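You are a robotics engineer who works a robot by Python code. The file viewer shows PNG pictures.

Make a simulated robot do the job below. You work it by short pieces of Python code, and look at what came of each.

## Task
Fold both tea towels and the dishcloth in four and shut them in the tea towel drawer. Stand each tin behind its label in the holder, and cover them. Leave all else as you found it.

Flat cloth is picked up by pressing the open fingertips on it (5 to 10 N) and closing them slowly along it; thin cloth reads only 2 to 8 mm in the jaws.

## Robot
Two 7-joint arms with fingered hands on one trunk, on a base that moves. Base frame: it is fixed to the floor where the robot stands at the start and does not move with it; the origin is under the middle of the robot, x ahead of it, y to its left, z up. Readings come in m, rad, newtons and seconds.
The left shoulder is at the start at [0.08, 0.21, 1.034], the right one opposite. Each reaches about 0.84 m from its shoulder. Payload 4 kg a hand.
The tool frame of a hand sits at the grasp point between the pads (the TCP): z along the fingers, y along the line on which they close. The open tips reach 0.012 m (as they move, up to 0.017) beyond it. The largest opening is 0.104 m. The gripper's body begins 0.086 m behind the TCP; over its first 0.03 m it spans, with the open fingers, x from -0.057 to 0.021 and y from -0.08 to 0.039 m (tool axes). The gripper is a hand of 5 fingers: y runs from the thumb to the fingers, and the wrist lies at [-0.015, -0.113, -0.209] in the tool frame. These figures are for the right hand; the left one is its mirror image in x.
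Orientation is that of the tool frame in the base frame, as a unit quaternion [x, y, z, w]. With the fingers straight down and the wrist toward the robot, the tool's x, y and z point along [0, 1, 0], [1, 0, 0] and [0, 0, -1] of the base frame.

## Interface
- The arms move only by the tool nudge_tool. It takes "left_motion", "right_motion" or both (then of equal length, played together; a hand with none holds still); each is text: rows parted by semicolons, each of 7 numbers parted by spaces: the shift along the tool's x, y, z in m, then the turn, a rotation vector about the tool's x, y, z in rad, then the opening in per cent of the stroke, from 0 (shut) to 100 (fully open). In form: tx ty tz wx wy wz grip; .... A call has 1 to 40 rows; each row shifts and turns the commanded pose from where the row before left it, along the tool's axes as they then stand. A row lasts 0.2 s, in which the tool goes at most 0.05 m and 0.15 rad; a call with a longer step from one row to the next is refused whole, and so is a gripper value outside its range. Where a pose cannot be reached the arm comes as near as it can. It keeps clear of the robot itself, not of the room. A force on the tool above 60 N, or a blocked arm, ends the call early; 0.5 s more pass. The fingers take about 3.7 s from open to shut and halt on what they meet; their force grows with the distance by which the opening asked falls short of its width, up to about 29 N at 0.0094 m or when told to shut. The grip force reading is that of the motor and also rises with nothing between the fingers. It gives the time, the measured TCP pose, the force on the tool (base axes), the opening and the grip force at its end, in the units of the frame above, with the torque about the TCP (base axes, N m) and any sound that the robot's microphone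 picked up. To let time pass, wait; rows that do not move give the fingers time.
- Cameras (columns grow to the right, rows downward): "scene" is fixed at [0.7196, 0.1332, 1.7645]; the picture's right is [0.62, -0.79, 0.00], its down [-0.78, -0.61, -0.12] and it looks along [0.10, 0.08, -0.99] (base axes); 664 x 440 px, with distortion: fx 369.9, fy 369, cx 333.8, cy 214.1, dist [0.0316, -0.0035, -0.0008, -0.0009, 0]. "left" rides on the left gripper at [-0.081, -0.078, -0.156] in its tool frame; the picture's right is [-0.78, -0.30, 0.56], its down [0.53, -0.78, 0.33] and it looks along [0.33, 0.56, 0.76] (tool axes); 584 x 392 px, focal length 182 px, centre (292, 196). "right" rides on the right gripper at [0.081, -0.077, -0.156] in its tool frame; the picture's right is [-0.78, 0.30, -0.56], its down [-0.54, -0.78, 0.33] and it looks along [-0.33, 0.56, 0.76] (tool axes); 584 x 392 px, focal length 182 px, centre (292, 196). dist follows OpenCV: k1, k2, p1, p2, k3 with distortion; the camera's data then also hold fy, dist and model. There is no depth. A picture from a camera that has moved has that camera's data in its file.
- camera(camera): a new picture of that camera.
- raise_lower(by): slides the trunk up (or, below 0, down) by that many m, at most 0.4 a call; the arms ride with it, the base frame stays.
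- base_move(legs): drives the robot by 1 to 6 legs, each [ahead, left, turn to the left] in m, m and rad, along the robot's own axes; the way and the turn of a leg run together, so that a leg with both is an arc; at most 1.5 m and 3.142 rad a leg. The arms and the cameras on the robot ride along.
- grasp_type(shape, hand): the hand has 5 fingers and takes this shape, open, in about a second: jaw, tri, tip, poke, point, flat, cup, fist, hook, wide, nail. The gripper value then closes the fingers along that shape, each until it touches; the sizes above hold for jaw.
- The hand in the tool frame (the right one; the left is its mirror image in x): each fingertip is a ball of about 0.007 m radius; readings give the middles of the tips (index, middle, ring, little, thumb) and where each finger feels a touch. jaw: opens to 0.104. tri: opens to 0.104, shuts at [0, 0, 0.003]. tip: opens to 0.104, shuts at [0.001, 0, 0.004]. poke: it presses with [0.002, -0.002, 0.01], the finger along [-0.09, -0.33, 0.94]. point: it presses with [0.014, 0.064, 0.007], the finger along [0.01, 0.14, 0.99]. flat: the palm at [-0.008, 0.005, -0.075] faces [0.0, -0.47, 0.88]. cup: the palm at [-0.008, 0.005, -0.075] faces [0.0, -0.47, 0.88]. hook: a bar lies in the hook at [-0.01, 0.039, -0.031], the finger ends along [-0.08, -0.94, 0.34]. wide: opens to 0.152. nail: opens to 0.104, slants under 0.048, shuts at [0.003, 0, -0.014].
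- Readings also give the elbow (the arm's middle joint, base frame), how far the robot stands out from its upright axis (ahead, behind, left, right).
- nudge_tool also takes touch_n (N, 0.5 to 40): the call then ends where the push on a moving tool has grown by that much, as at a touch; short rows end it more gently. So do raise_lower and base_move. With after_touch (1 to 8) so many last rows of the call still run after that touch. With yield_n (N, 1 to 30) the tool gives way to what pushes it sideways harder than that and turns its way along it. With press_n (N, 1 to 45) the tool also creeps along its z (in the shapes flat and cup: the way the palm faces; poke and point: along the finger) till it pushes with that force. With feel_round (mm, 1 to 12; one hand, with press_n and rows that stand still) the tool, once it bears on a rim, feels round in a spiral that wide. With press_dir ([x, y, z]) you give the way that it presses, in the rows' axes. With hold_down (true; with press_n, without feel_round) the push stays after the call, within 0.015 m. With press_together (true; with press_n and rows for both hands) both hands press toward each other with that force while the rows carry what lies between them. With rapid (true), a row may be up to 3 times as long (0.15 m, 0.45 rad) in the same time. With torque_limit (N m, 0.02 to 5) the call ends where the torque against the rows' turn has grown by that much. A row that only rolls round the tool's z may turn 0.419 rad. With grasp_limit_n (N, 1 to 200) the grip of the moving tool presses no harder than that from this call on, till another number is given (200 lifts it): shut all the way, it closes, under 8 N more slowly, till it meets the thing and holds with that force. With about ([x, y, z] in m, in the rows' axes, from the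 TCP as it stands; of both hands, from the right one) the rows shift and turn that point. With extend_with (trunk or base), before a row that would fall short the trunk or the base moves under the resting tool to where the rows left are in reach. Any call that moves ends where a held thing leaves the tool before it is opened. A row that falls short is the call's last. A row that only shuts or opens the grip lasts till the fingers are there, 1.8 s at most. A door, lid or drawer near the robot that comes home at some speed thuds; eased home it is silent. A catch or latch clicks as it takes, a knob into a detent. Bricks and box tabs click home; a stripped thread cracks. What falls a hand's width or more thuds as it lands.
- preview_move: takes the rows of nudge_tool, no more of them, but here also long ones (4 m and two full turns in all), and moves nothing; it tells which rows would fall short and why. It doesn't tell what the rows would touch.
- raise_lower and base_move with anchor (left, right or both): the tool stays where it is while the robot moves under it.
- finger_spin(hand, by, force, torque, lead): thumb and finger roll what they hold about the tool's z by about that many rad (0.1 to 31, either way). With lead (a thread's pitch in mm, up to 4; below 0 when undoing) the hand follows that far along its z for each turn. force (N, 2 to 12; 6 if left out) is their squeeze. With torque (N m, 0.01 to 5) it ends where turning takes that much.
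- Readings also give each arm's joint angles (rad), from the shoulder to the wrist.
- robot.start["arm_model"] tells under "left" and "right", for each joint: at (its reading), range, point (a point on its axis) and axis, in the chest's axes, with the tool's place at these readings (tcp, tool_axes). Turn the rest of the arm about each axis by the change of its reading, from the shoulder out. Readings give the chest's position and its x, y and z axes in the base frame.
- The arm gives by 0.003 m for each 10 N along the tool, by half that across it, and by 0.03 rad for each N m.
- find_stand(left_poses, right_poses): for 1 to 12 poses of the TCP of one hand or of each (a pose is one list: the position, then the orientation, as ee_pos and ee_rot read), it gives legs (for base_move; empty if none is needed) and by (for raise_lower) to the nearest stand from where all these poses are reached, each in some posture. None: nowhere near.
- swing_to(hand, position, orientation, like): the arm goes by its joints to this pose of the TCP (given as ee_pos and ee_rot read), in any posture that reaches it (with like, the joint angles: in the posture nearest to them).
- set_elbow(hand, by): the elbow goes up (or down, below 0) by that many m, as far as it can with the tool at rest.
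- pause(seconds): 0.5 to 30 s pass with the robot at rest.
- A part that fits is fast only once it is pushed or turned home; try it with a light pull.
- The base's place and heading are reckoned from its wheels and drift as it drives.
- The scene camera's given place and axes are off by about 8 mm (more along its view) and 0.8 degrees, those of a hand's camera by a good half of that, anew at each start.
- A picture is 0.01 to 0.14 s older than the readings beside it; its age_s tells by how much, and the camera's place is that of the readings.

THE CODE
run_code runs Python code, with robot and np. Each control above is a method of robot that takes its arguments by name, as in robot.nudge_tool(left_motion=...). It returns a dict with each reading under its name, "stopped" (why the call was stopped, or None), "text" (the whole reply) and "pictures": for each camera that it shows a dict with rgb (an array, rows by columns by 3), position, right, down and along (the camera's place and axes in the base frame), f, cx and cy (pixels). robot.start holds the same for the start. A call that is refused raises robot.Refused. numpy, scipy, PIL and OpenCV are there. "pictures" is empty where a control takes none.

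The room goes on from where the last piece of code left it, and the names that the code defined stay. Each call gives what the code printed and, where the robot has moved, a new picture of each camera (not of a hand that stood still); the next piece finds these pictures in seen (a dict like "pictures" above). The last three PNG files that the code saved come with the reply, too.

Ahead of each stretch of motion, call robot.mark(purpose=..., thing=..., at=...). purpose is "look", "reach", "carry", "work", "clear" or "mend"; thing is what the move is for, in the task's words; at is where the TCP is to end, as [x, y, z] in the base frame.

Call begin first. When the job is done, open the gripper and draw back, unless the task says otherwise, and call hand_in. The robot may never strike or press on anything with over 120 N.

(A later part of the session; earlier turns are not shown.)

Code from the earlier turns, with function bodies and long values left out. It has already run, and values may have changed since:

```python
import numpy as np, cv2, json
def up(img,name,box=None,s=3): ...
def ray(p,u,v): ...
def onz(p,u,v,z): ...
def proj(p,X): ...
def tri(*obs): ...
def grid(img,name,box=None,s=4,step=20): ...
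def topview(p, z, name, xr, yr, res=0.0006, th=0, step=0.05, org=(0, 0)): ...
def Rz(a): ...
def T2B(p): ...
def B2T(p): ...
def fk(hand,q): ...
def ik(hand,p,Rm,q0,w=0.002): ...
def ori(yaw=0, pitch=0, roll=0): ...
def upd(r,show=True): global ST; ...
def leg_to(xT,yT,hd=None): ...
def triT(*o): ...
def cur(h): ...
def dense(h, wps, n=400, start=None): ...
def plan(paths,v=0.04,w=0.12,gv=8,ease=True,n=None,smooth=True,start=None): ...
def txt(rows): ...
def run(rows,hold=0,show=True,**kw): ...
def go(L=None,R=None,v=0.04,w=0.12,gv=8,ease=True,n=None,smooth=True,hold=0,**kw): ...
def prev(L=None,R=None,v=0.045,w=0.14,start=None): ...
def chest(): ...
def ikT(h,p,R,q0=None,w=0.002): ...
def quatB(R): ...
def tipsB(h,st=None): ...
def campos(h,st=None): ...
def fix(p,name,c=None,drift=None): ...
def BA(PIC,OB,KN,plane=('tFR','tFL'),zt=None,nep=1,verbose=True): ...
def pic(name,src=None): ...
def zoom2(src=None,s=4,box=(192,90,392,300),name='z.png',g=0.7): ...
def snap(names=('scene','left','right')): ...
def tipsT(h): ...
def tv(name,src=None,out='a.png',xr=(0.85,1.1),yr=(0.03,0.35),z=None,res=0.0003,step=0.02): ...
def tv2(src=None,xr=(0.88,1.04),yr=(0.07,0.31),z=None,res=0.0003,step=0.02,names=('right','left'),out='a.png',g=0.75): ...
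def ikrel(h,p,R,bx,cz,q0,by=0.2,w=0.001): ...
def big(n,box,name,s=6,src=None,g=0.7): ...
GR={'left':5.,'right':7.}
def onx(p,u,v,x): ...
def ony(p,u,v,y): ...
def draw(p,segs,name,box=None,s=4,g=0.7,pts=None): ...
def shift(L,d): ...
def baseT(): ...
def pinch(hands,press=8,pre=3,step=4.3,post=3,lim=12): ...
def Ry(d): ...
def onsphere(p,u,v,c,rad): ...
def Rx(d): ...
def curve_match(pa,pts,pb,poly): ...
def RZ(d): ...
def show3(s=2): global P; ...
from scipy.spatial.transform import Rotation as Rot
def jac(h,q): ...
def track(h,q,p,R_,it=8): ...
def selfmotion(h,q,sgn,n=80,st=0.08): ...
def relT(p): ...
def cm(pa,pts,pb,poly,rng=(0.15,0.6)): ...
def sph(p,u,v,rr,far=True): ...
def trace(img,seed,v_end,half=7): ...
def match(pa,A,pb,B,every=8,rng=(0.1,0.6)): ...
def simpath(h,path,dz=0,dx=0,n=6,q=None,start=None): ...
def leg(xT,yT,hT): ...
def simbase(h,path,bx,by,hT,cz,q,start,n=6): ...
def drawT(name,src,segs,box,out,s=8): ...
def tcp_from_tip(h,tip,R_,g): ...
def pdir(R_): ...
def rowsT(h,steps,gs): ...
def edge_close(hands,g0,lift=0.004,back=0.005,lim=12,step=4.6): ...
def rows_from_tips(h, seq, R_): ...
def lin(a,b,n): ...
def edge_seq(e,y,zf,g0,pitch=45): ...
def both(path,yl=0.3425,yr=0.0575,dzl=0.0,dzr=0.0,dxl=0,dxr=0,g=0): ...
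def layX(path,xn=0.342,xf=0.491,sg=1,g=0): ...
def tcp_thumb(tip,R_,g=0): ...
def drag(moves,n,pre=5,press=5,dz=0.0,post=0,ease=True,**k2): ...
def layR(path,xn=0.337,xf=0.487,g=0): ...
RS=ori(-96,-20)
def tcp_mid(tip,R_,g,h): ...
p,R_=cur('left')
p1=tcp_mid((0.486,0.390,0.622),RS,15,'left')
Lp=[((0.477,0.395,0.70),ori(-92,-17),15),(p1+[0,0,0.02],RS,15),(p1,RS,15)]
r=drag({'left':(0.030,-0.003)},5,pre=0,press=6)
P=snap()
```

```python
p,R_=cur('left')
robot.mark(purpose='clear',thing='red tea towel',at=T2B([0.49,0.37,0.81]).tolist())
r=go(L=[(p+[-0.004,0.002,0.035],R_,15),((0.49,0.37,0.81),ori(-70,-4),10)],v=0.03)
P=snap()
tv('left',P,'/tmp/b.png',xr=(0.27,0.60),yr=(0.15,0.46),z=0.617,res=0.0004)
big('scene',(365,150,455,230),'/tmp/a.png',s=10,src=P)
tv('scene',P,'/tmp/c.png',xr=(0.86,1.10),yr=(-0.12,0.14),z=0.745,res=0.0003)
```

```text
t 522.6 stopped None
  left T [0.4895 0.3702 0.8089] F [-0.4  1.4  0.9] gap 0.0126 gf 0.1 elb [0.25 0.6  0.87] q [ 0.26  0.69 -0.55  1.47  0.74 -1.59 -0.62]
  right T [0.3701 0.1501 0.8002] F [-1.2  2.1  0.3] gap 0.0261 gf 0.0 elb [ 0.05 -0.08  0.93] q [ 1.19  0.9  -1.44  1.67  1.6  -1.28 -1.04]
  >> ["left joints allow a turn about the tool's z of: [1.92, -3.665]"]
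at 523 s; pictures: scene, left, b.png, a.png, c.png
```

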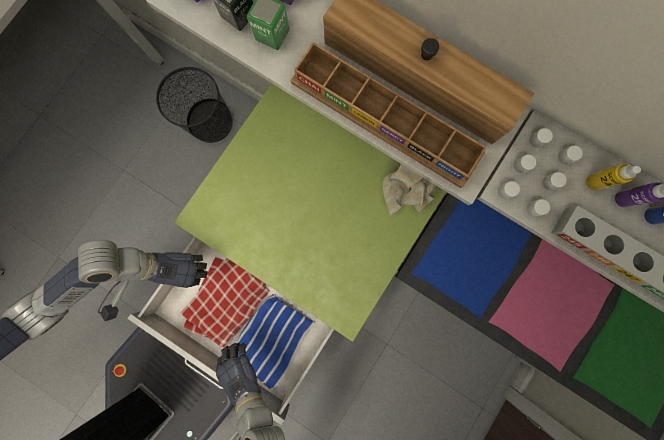

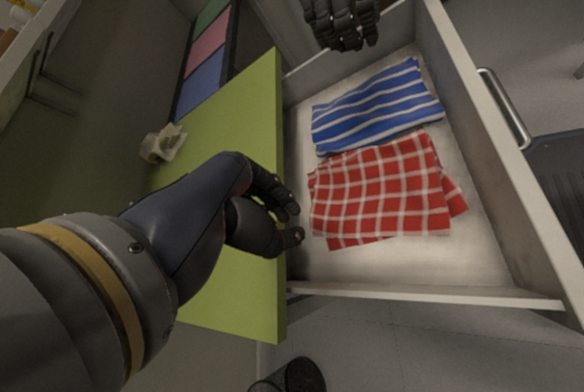

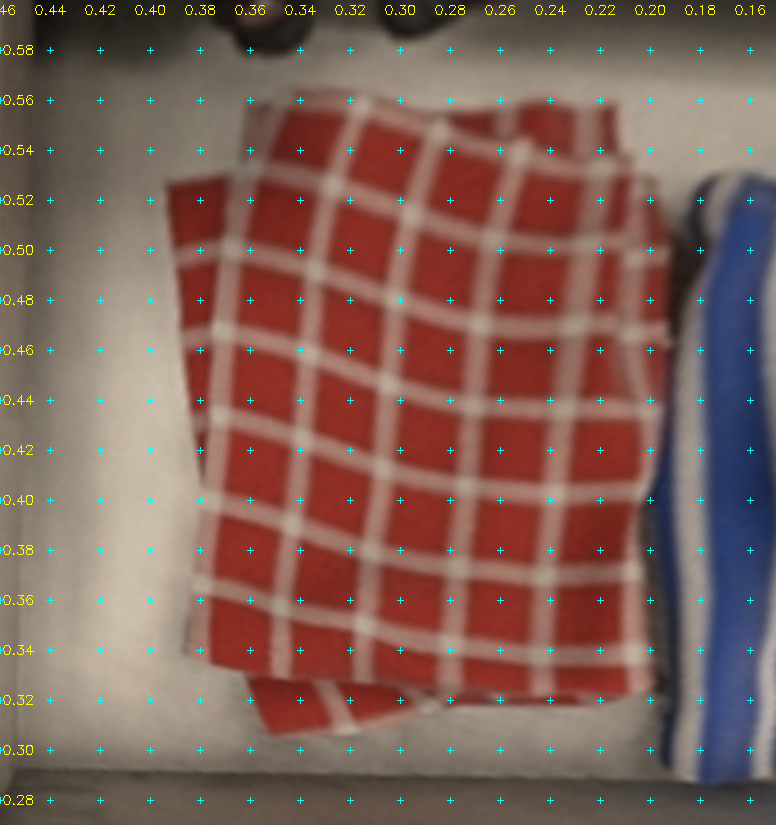

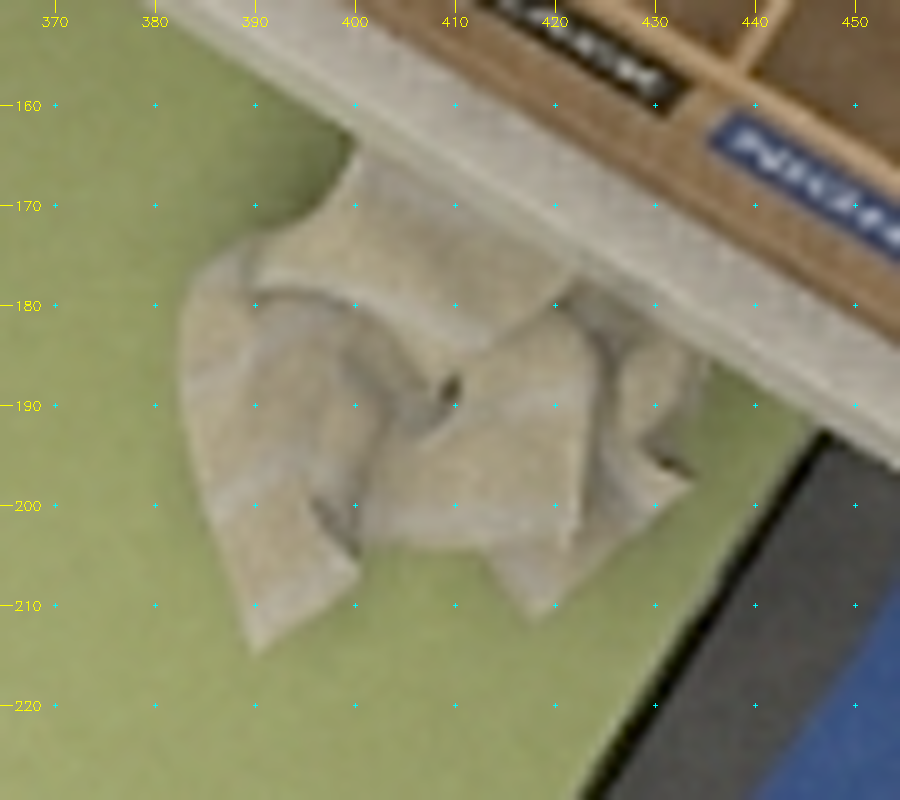

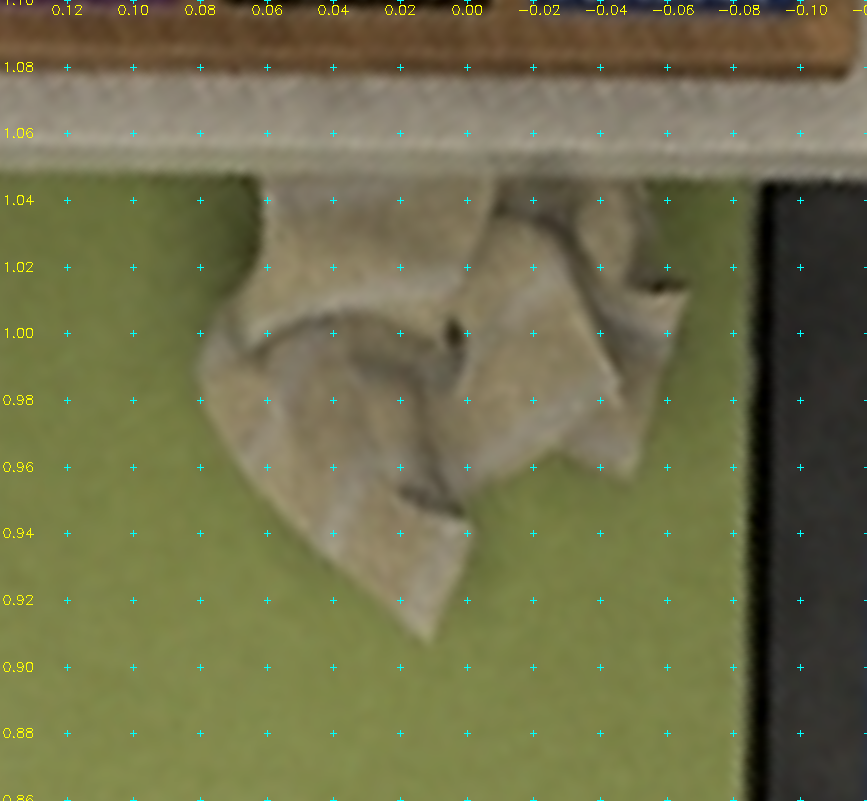

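```python
robot.mark(purpose='reach',thing='dishcloth',at=T2B([0.86,0.08,0.81]).tolist())
r=upd(robot.base_move(legs=[leg(0.185,0.06,0)])); print(baseT())
Lp=[((0.77,0.125,0.825),ori(-42,12),5),((0.86,0.095,0.81),ori(-20,30),0)]
Rp=[((0.73,-0.11,0.83),ori(45,15),12),((0.87,-0.09,0.81),ori(14,30),0)]
r=prev(L=Lp,R=Rp)
print(np.round(simpath('left',Lp),2),np.round(simpath('right',Rp),2))
if 'fall short' not in r['text']:
    r=go(L=Lp,R=Rp,v=0.04)
    P=snap()
    big('left',(270,60,450,240),'/tmp/a.png',s=5,src=P)
    big('right',(170,80,350,260),'/tmp/b.png',s=5,src=P)
```

```text
t 525.4 stopped None
  left T [0.701  0.1285 0.808 ] F [-0.3  0.6  0.8] gap 0.0126 gf 0.0 elb [0.43 0.32 0.87] q [ 0.26  0.68 -0.55  1.47  0.74 -1.59 -0.62]
  right T [ 0.6133 -0.1063  0.7993] F [-0.2  1.8  1. ] gap 0.0261 gf 0.1 elb [ 0.33 -0.38  0.93] q [ 1.2   0.9  -1.44  1.67  1.6  -1.28 -1.04]
(array([0.1782, 0.0541]), np.float64(0.4921072738218325))
every row is in reach
left fingertips at the last pose, as now bent (base frame): [[0.859, 0.161, 0.814], [0.864, 0.178, 0.814], [0.866, 0.195, 0.817], [0.866, 0.21, 0.828], [0.838, 0.173, 0.801]]
right fingertips at the last pose, as now bent (base frame): [[0.891, 0.0, 0.818], [0.896, -0.017, 0.817], [0.9, -0.033, 0.821], [0.9, -0.048, 0.832], [0.858, -0.018, 0.798]]
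[[ 0.26  0.69 -0.55  1.47  0.74 -1.59 -0.62]
 [ 0.24  0.62 -0.45  1.46  0.66 -1.24 -0.46]
 [ 0.03  0.56 -0.37  1.27  0.23 -0.62 -0.03]] [[ 1.19  0.9  -1.44  1.67  1.6  -1.27 -1.03]
 [ 1.04  0.93 -1.34  1.61  1.27 -0.93 -0.45]
 [ 0.61  0.73 -1.06  1.31  0.33 -0.54  0.31]]
t 528.2 stopped None
  left T [0.8598 0.0954 0.8102] F [-1.7  1.5  0.1] gap 0.0 gf 2.8 elb [0.4  0.28 0.85] q [ 0.02  0.56 -0.36  1.27  0.24 -0.62 -0.04]
  right T [ 0.8702 -0.0895  0.8098] F [-1.   1.4  0.3] gap 0.0 gf 3.0 elb [ 0.4  -0.27  0.88] q [ 0.61  0.71 -1.03  1.31  0.34 -0.55  0.28]
  >> ["left joints allow a turn about the tool's z of: [2.094, -2.618]", "right joints allow a turn about the tool's z of: [2.793, -0.349]"]
at 528 s; pictures: scene, right, left, a.png, b.png
```

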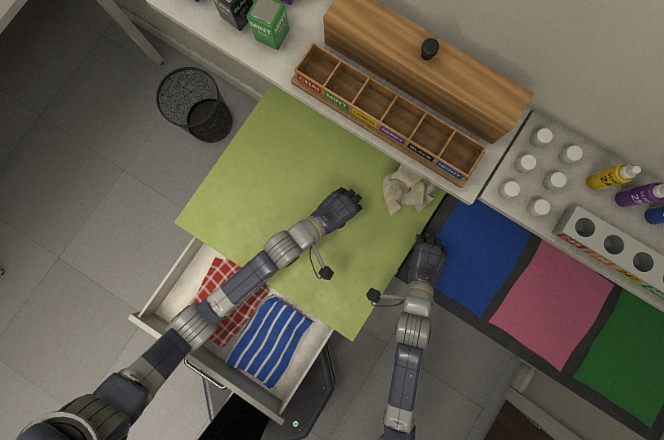

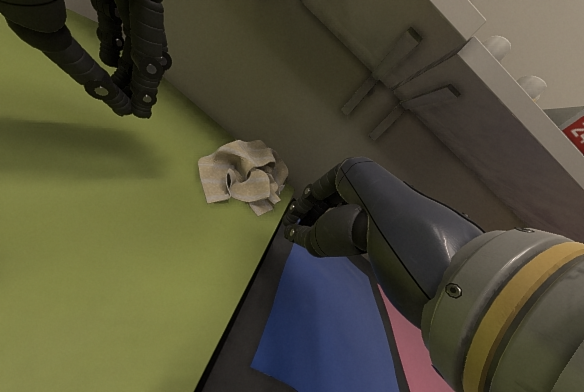

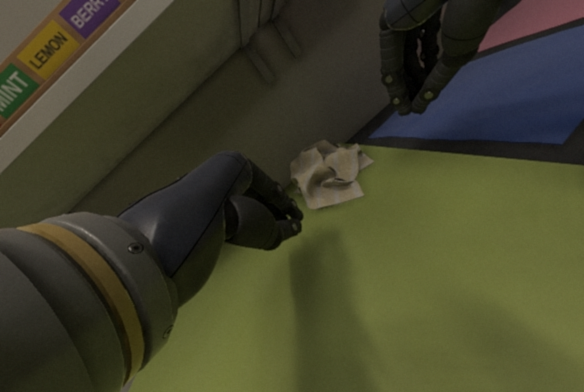

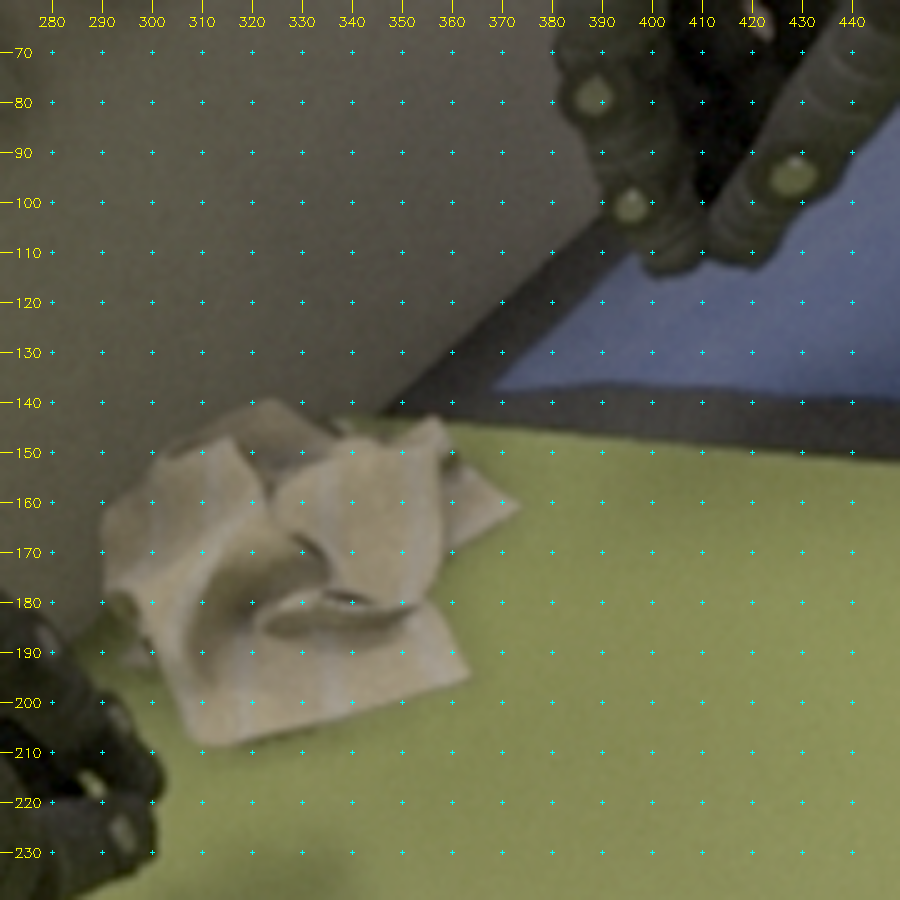

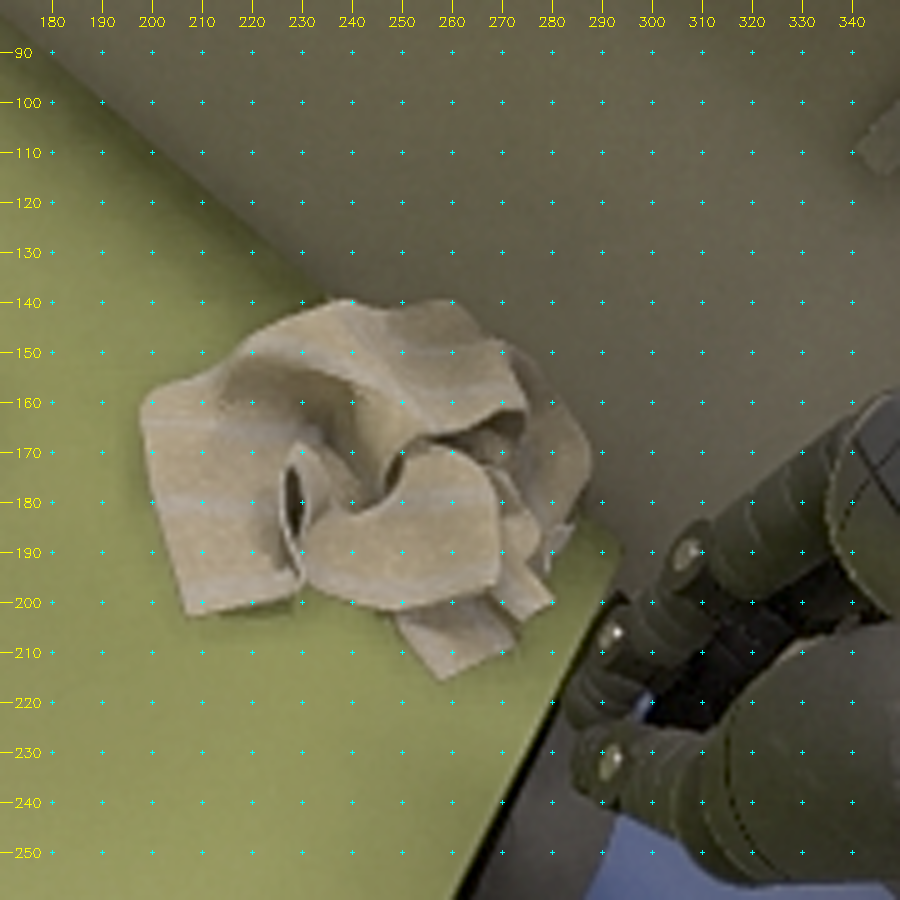

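```python
pl,pr=pic('left',P),pic('right',P)
for nm,a,b in [('A',(363.5,195),(207.5,202.5)),('B',(373.5,161),(258,215.5)),('fold',(357,143.5),(269,196)),('A2',(354.5,180),(229,198)),('A3',(311,209),(197.5,161))]:
    print(nm,triT((pl,*a),(pr,*b)), B2T(onz(pr,*b,0.743)),B2T(onz(pl,*a,0.743)))
print('right table edge',[B2T(onz(pl,*uv,0.741)) for uv in [(360,143.5),(448,152.5)]],[B2T(onz(pr,*uv,0.741)) for uv in [(260,258),(280,221)]])
```

```text
A (array([0.9018, 0.0037, 0.7415]), [0.0003, 0.0003]) [0.9005 0.0033 0.743 ] [0.8995 0.0044 0.743 ]
B (array([ 0.9513, -0.0584,  0.7406]), [0.0001, 0.0001]) [ 0.948  -0.0582  0.743 ] [ 0.9472 -0.0563  0.743 ]
fold (array([ 0.9519, -0.0514,  0.7815]), [0.002, 0.002]) [ 1.0227 -0.0533  0.743 ] [ 1.0411 -0.093   0.743 ]
A2 (array([ 0.9339, -0.0094,  0.747 ]), [0.0017, 0.0017]) [ 0.9367 -0.0089  0.743 ] [ 0.9434 -0.012   0.743 ]
A3 (array([0.9722, 0.0707, 0.7385]), [0.0021, 0.0021]) [0.9612 0.0661 0.743 ] [0.9684 0.071  0.743 ]
right table edge [array([ 1.0354, -0.0956,  0.741 ]), array([ 0.8557, -0.0899,  0.741 ])] [array([ 0.8814, -0.0912,  0.741 ]), array([ 0.9797, -0.0948,  0.741 ])]
at 528 s; pictures: none, as the robot has not moved
```

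```python
RL=ori(-20,30);g=12
Lp=[(tcp_thumb((0.905,0.025,0.78),RL,g),RL,g),(tcp_thumb((0.922,0.010,0.762),RL,g),RL,g),(tcp_thumb((0.924,0.009,0.7495),RL,g),RL,g)]
r=prev(L=Lp)
if 'fall short' not in r['text']:
    robot.mark(purpose='reach',thing='dishcloth: left front corner',at=T2B(Lp[-1][0]).tolist())
    r=go(L=Lp,v=0.02)
    print(tipsT('left')[[0,4]])
    robot.mark(purpose='work',thing='dishcloth: draw it open',at=T2B(Lp[-1][0]+[-0.04,0.11,0]).tolist())
    r=drag({'left':(-0.04,0.11)},9,pre=5,press=5,dz=-0.002,hold_down=True)
    P=snap()
    big('left',(250,60,470,280),'/tmp/a.png',s=4,src=P)
    big('right',(120,80,340,260),'/tmp/b.png',s=4,src=P)
    tv('scene',P,'/tmp/c.png',xr=(0.82,1.08),yr=(-0.12,0.2),z=0.745,res=0.0004)
```

```text
every row is in reach
left fingertips at the last pose, as now bent (base frame): [[0.935, 0.08, 0.758], [0.937, 0.097, 0.757], [0.941, 0.113, 0.761], [0.94, 0.129, 0.773], [0.927, 0.088, 0.755]]
t 530.3 stopped None
  left T [0.9343 0.0053 0.7595] F [-0.6  2.9  1.3] gap 0.0112 gf 0.0 elb [0.47 0.21 0.91] q [-0.28  0.89 -0.26  0.55 -0.02 -0.26  0.24]
  right T [ 0.8699 -0.09    0.8104] F [-1.1  1.2  0.6] gap 0.0 gf 3.2 elb [ 0.4  -0.27  0.88] q [ 0.61  0.7  -1.03  1.32  0.34 -0.55  0.28]
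  >> ["left joints allow a turn about the tool's z of: [0.0, 0.0]"]
[[ 0.9451 -0.0047  0.7624]
 [ 0.9247  0.0092  0.75  ]]
t 533.5 stopped None
  left T [0.8953 0.1138 0.7588] F [-0.4 -0.4  6.5] gap 0.0115 gf 0.2 elb [0.42 0.29 0.86] q [ 0.1   0.64 -0.49  0.99  0.39 -0.4  -0.11]
  right T [ 0.8696 -0.0899  0.8107] F [-0.9  1.1  0.7] gap 0.0 gf 3.1 elb [ 0.4  -0.27  0.88] q [ 0.61  0.71 -1.03  1.32  0.34 -0.55  0.27]
left [[0.9062 0.1038 0.7618]
 [0.9123 0.1189 0.762 ]
 [0.8859 0.1171 0.7499]]
at 534 s; pictures: scene, left, a.png, b.png, c.png
```

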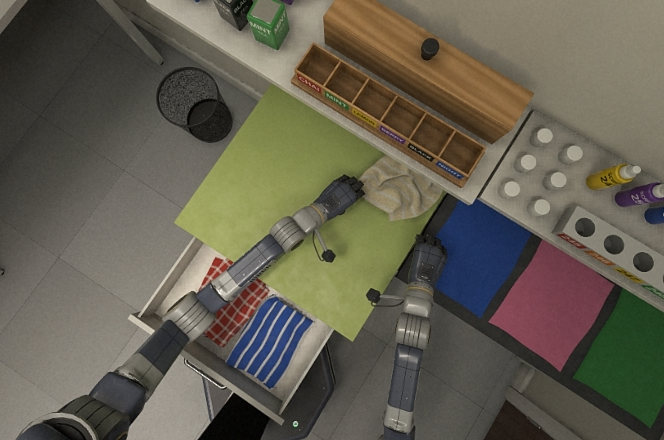

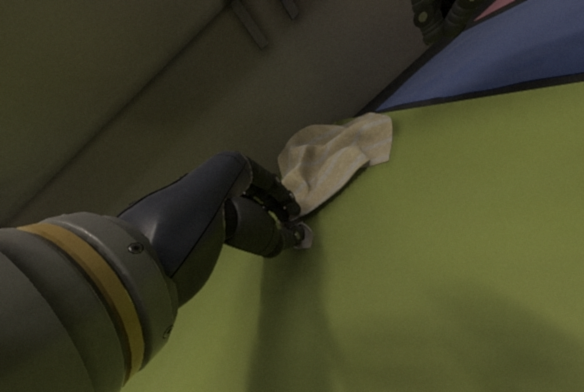

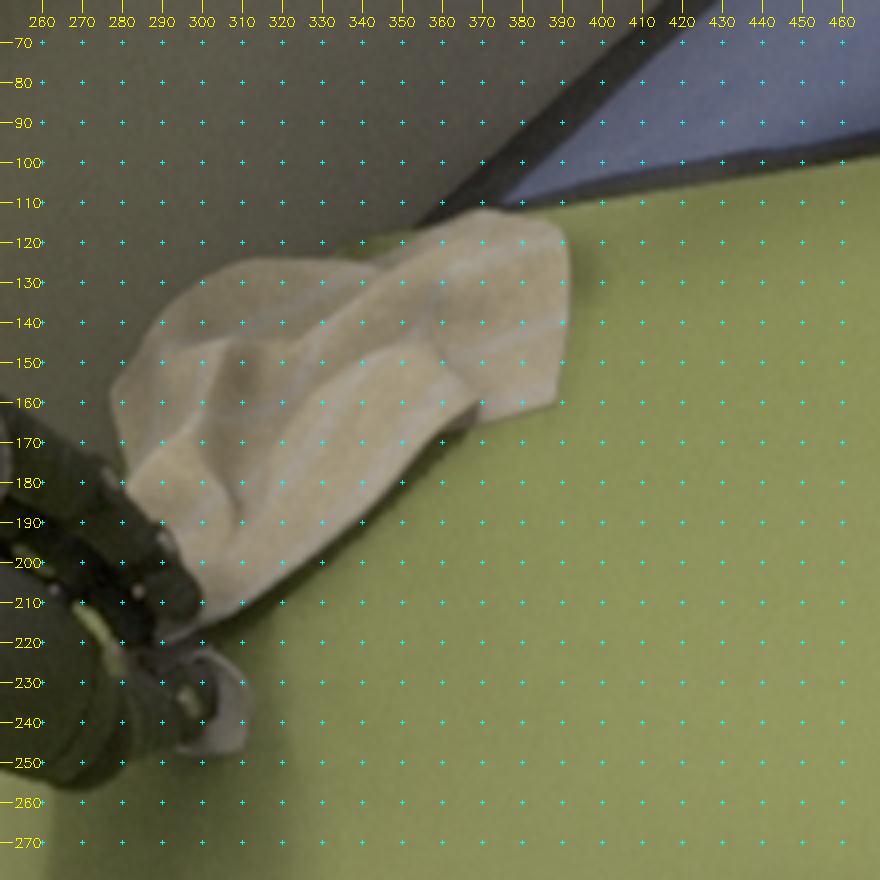

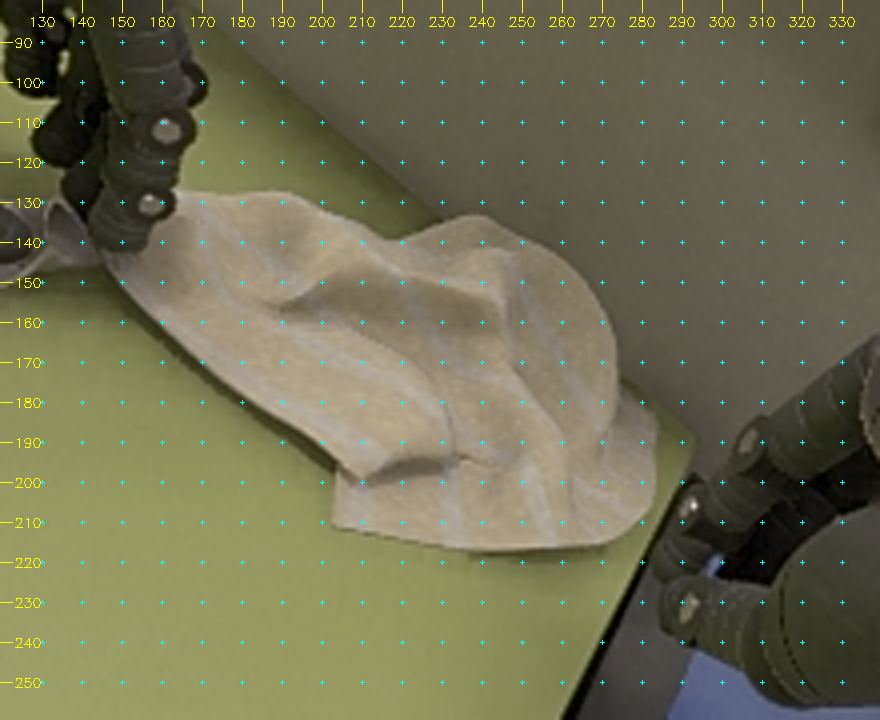

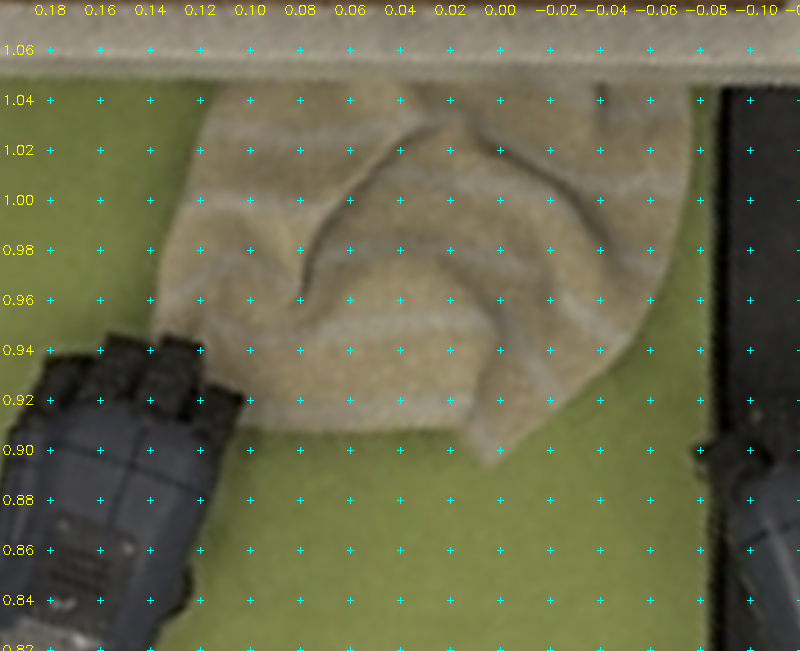

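```python
pl,pr=pic('left',P),pic('right',P)
Bc,e=triT((pl,388,160),(pr,202.5,211));print(Bc,e)
RR=ori(10,30);g=12
tb=np.array([Bc[0]+0.022,Bc[1]-0.005,0.7495])
Rp=[(tcp_thumb(tb+[-0.015,-0.025,0.035],RR,g),RR,g),(tcp_thumb(tb+[-0.002,0,0.013],RR,g),RR,g),(tcp_thumb(tb,RR,g),RR,g)]
r=prev(R=Rp)
if 'fall short' not in r['text']:
    robot.mark(purpose='reach',thing='dishcloth: right front corner',at=T2B(Rp[-1][0]).tolist())
    r=go(R=Rp,v=0.02)
    print(tipsT('right')[[0,4]])
def dragturn(tg,n,pre=5,press=5,**k2):
    # tg: hand -> (thumb x, thumb y, yaw change in degrees)
    rows={}
    sp=np.ones(n);sp[0]=sp[-1]=.5;s=np.r_[0,np.cumsum(sp)]/sp.sum()
    for h,(x,y,dy) in tg.items():
        p0,R0_=cur(h);t0=tipsT(h)[4];off=R0_.T@(t0-p0);t1=np.array([x,y,t0[2]])
        Rs=[RZ(dy*u)@R0_ for u in s];Ps=[t0+(t1-t0)*u-R_@off for u,R_ in zip(s,Rs)]
        rows[h]=[np.r_[np.zeros(6),GR[h]]]*pre+[np.r_[Rs[i].T@(Ps[i+1]-Ps[i]),Rot.from_matrix(Rs[i].T@Rs[i+1]).as_rotvec(),GR[h]] for i in range(n)]
    r=run(rows,press_n=press,press_dir=pdir(cur(list(tg)[0])[1]),**k2)
    for h in tg: print(h,tipsT(h)[[0,4]])
    return r
robot.mark(purpose='work',thing='dishcloth: draw it open',at=T2B([0.80,0.01,0.759]).tolist())
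r=dragturn({'left':(0.80,0.195,-22),'right':(0.80,0.005,22)},9,pre=5,press=5,hold_down=True)
P=snap()
big('left',(250,60,500,290),'/tmp/a.png',s=4,src=P)
big('right',(100,60,350,290),'/tmp/b.png',s=4,src=P)
tv('scene',P,'/tmp/c.png',xr=(0.74,1.08),yr=(-0.10,0.28),z=0.745,res=0.0004)
```

```text
[ 0.8854 -0.0018  0.7419] [0.0001, 0.0001]
every row is in reach
right fingertips at the last pose, as now bent (base frame): [[0.921, 0.084, 0.759], [0.923, 0.067, 0.758], [0.925, 0.05, 0.761], [0.924, 0.035, 0.772], [0.914, 0.076, 0.755]]
t 535.8 stopped None
  left T [0.8947 0.1151 0.7593] F [-1.9  1.1  4.5] gap 0.013 gf 0.1 elb [0.42 0.29 0.86] q [ 0.1   0.64 -0.49  1.    0.39 -0.41 -0.11]
  right T [ 0.9179 -0.004   0.7594] F [0.4 1.3 3. ] gap 0.0141 gf 0.1 elb [ 0.45 -0.2   0.89] q [ 0.14  0.76 -0.79  0.91 -0.13 -0.43  0.71]
  >> ["right joints allow a turn about the tool's z of: [1.396, -0.349]"]
[[ 0.9299  0.0044  0.7633]
 [ 0.9089 -0.0058  0.7502]]
t 539.2 stopped None
  left T [0.8077 0.188  0.7592] F [0.6 1.2 5. ] gap 0.0135 gf 0.0 elb [0.37 0.36 0.85] q [ 0.61  0.54 -0.73  1.2   1.28 -0.79 -1.06]
  right T [0.8076 0.0102 0.758 ] F [3.8 1.1 7.7] gap 0.0129 gf 0.0 elb [ 0.4  -0.3   0.89] q [ 0.68  0.74 -1.42  1.32  0.56 -0.32  0.18]
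  >> ["left joints allow a turn about the tool's z of: [2.094, -3.84]", "right joints allow a turn about the tool's z of: [3.316, -5.411]"]
left [[0.8139 0.1746 0.7621]
 [0.7997 0.1959 0.7495]]
right [[0.8155 0.0224 0.762 ]
 [0.8005 0.0055 0.7495]]
at 539 s; pictures: scene, right, left, a.png, b.png, c.png
```

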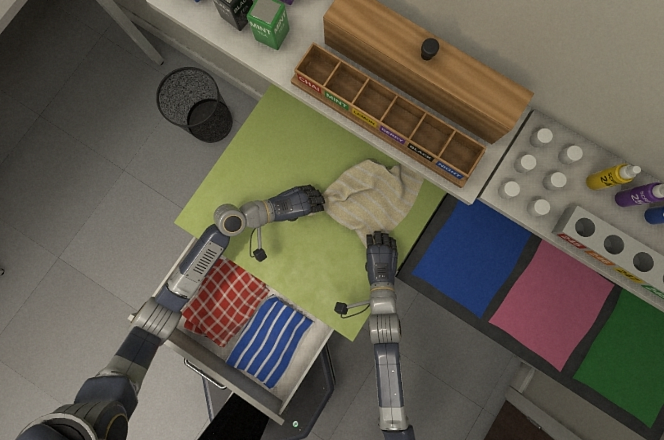

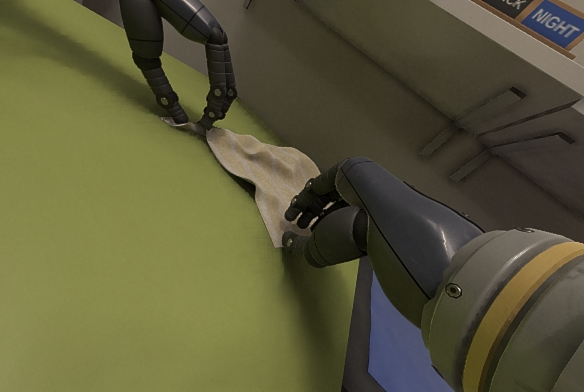

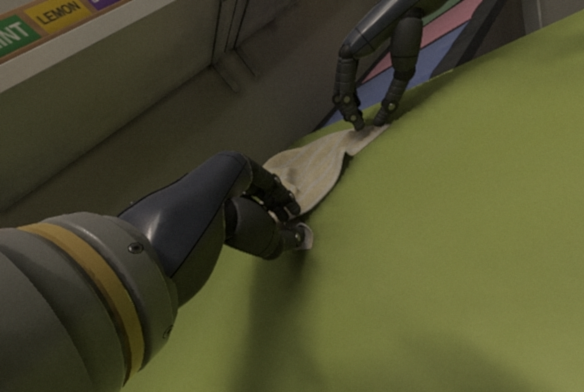

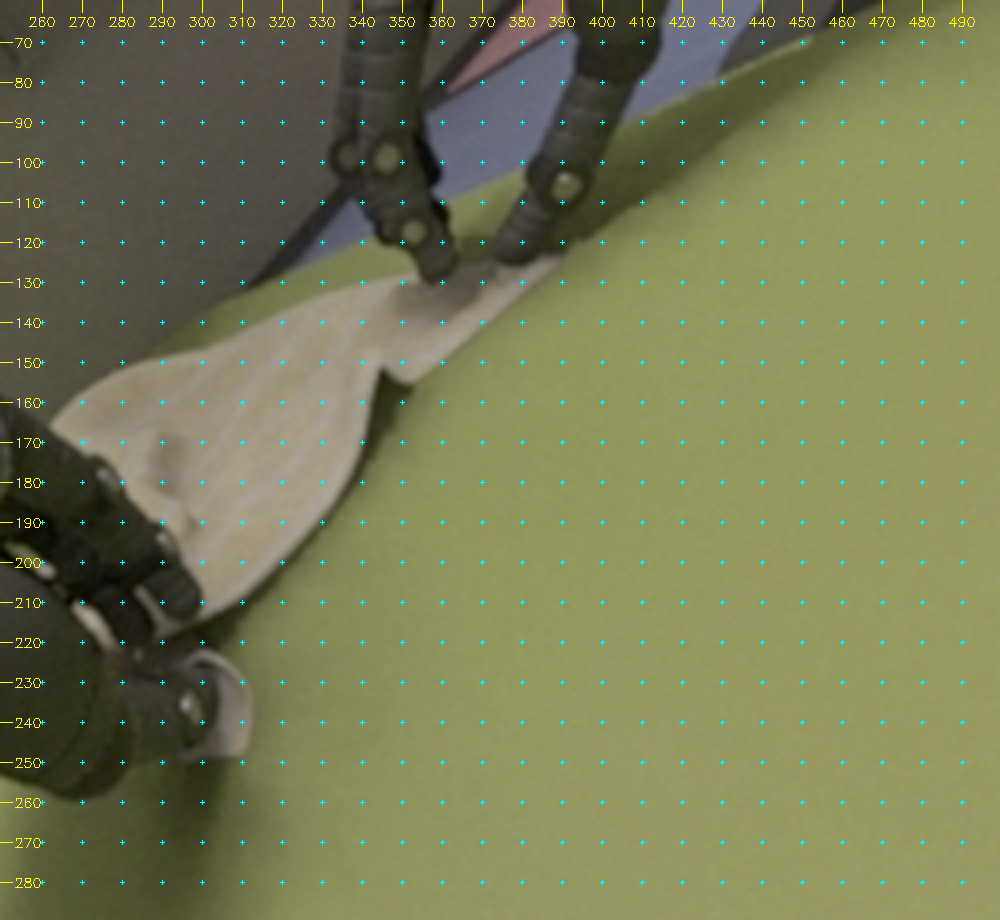

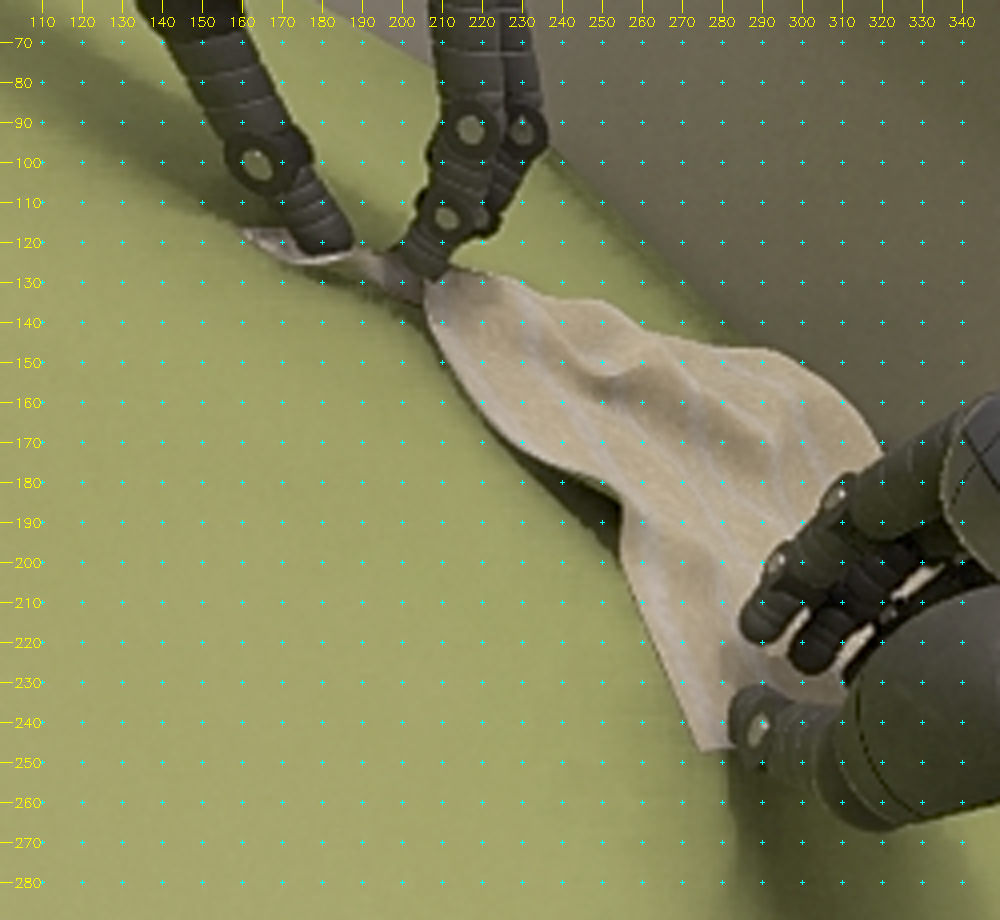

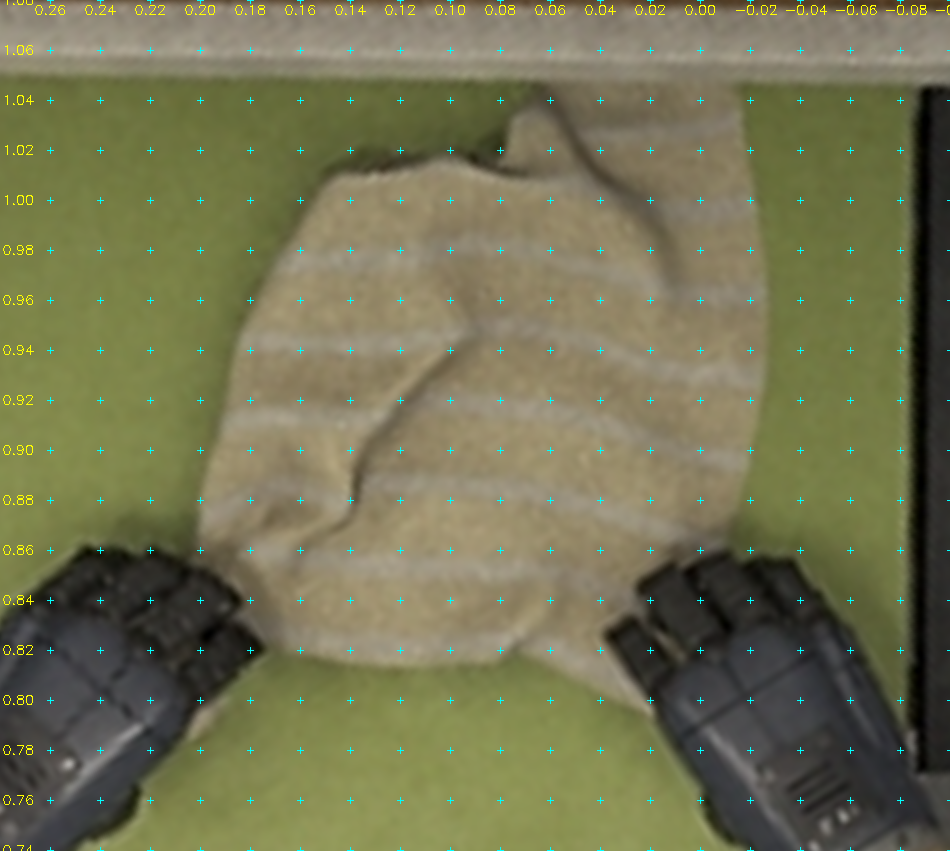

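```python
def dragturn(tg,n,pre=5,press=5,gs=None,**k2):
    rows={}
    sp=np.ones(n);sp[0]=sp[-1]=.5;s=np.r_[0,np.cumsum(sp)]/sp.sum()
    for h,(x,y,dy) in tg.items():
        p0,R0_=cur(h);t0=tipsT(h)[4];off=R0_.T@(t0-p0);t1=np.array([x,y,t0[2]])
        g0=GR[h];g1=(gs or {}).get(h,g0);G=[g0+(g1-g0)*min(1,i/3) for i in range(n+1)]
        Rs=[RZ(dy*u)@R0_ for u in s];Ps=[t0+(t1-t0)*u-R_@(off+[0,-0.052*(g-g0)/100,0]) for u,R_,g in zip(s,Rs,G)]
        rows[h]=[np.r_[np.zeros(6),g0]]*pre+[np.r_[Rs[i].T@(Ps[i+1]-Ps[i]),Rot.from_matrix(Rs[i].T@Rs[i+1]).as_rotvec(),G[i+1]] for i in range(n)]
    r=run(rows,press_n=press,press_dir=pdir(cur(list(tg)[0])[1]),**k2)
    for h in tg: print(h,tipsT(h)[[0,4]])
    return r
r=dragturn({'left':(0.77,0.265,0),'right':(0.775,0.03,0)},8,pre=1,press=5,gs={'left':27},hold_down=True)
P=snap()
big('left',(250,60,500,290),'/tmp/a.png',s=4,src=P)
big('right',(100,60,350,290),'/tmp/b.png',s=4,src=P)
tv('scene',P,'/tmp/c.png',xr=(0.72,1.08),yr=(-0.06,0.34),z=0.745,res=0.0004)
```

```text
t 541.5 stopped None
  left T [0.7829 0.2519 0.7643] F [0.6 1.2 5.9] gap 0.0285 gf 0.0 elb [0.34 0.37 0.84] q [ 0.77  0.51 -0.68  1.25  1.32 -0.96 -1.16]
  right T [0.7815 0.0341 0.7616] F [ 0.6 -0.3  4.6] gap 0.0124 gf 0.1 elb [ 0.38 -0.28  0.87] q [ 0.67  0.62 -1.35  1.42  0.41 -0.41  0.21]
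  >> ["left joints allow a turn about the tool's z of: [2.269, -4.014]", "right joints allow a turn about the tool's z of: [3.316, -5.411]"]
left [[0.7943 0.2342 0.7708]
 [0.7691 0.2652 0.7495]]
right [[0.7894 0.0463 0.7655]
 [0.7705 0.0294 0.7496]]
at 542 s; pictures: scene, right, left, a.png, b.png, c.png
```

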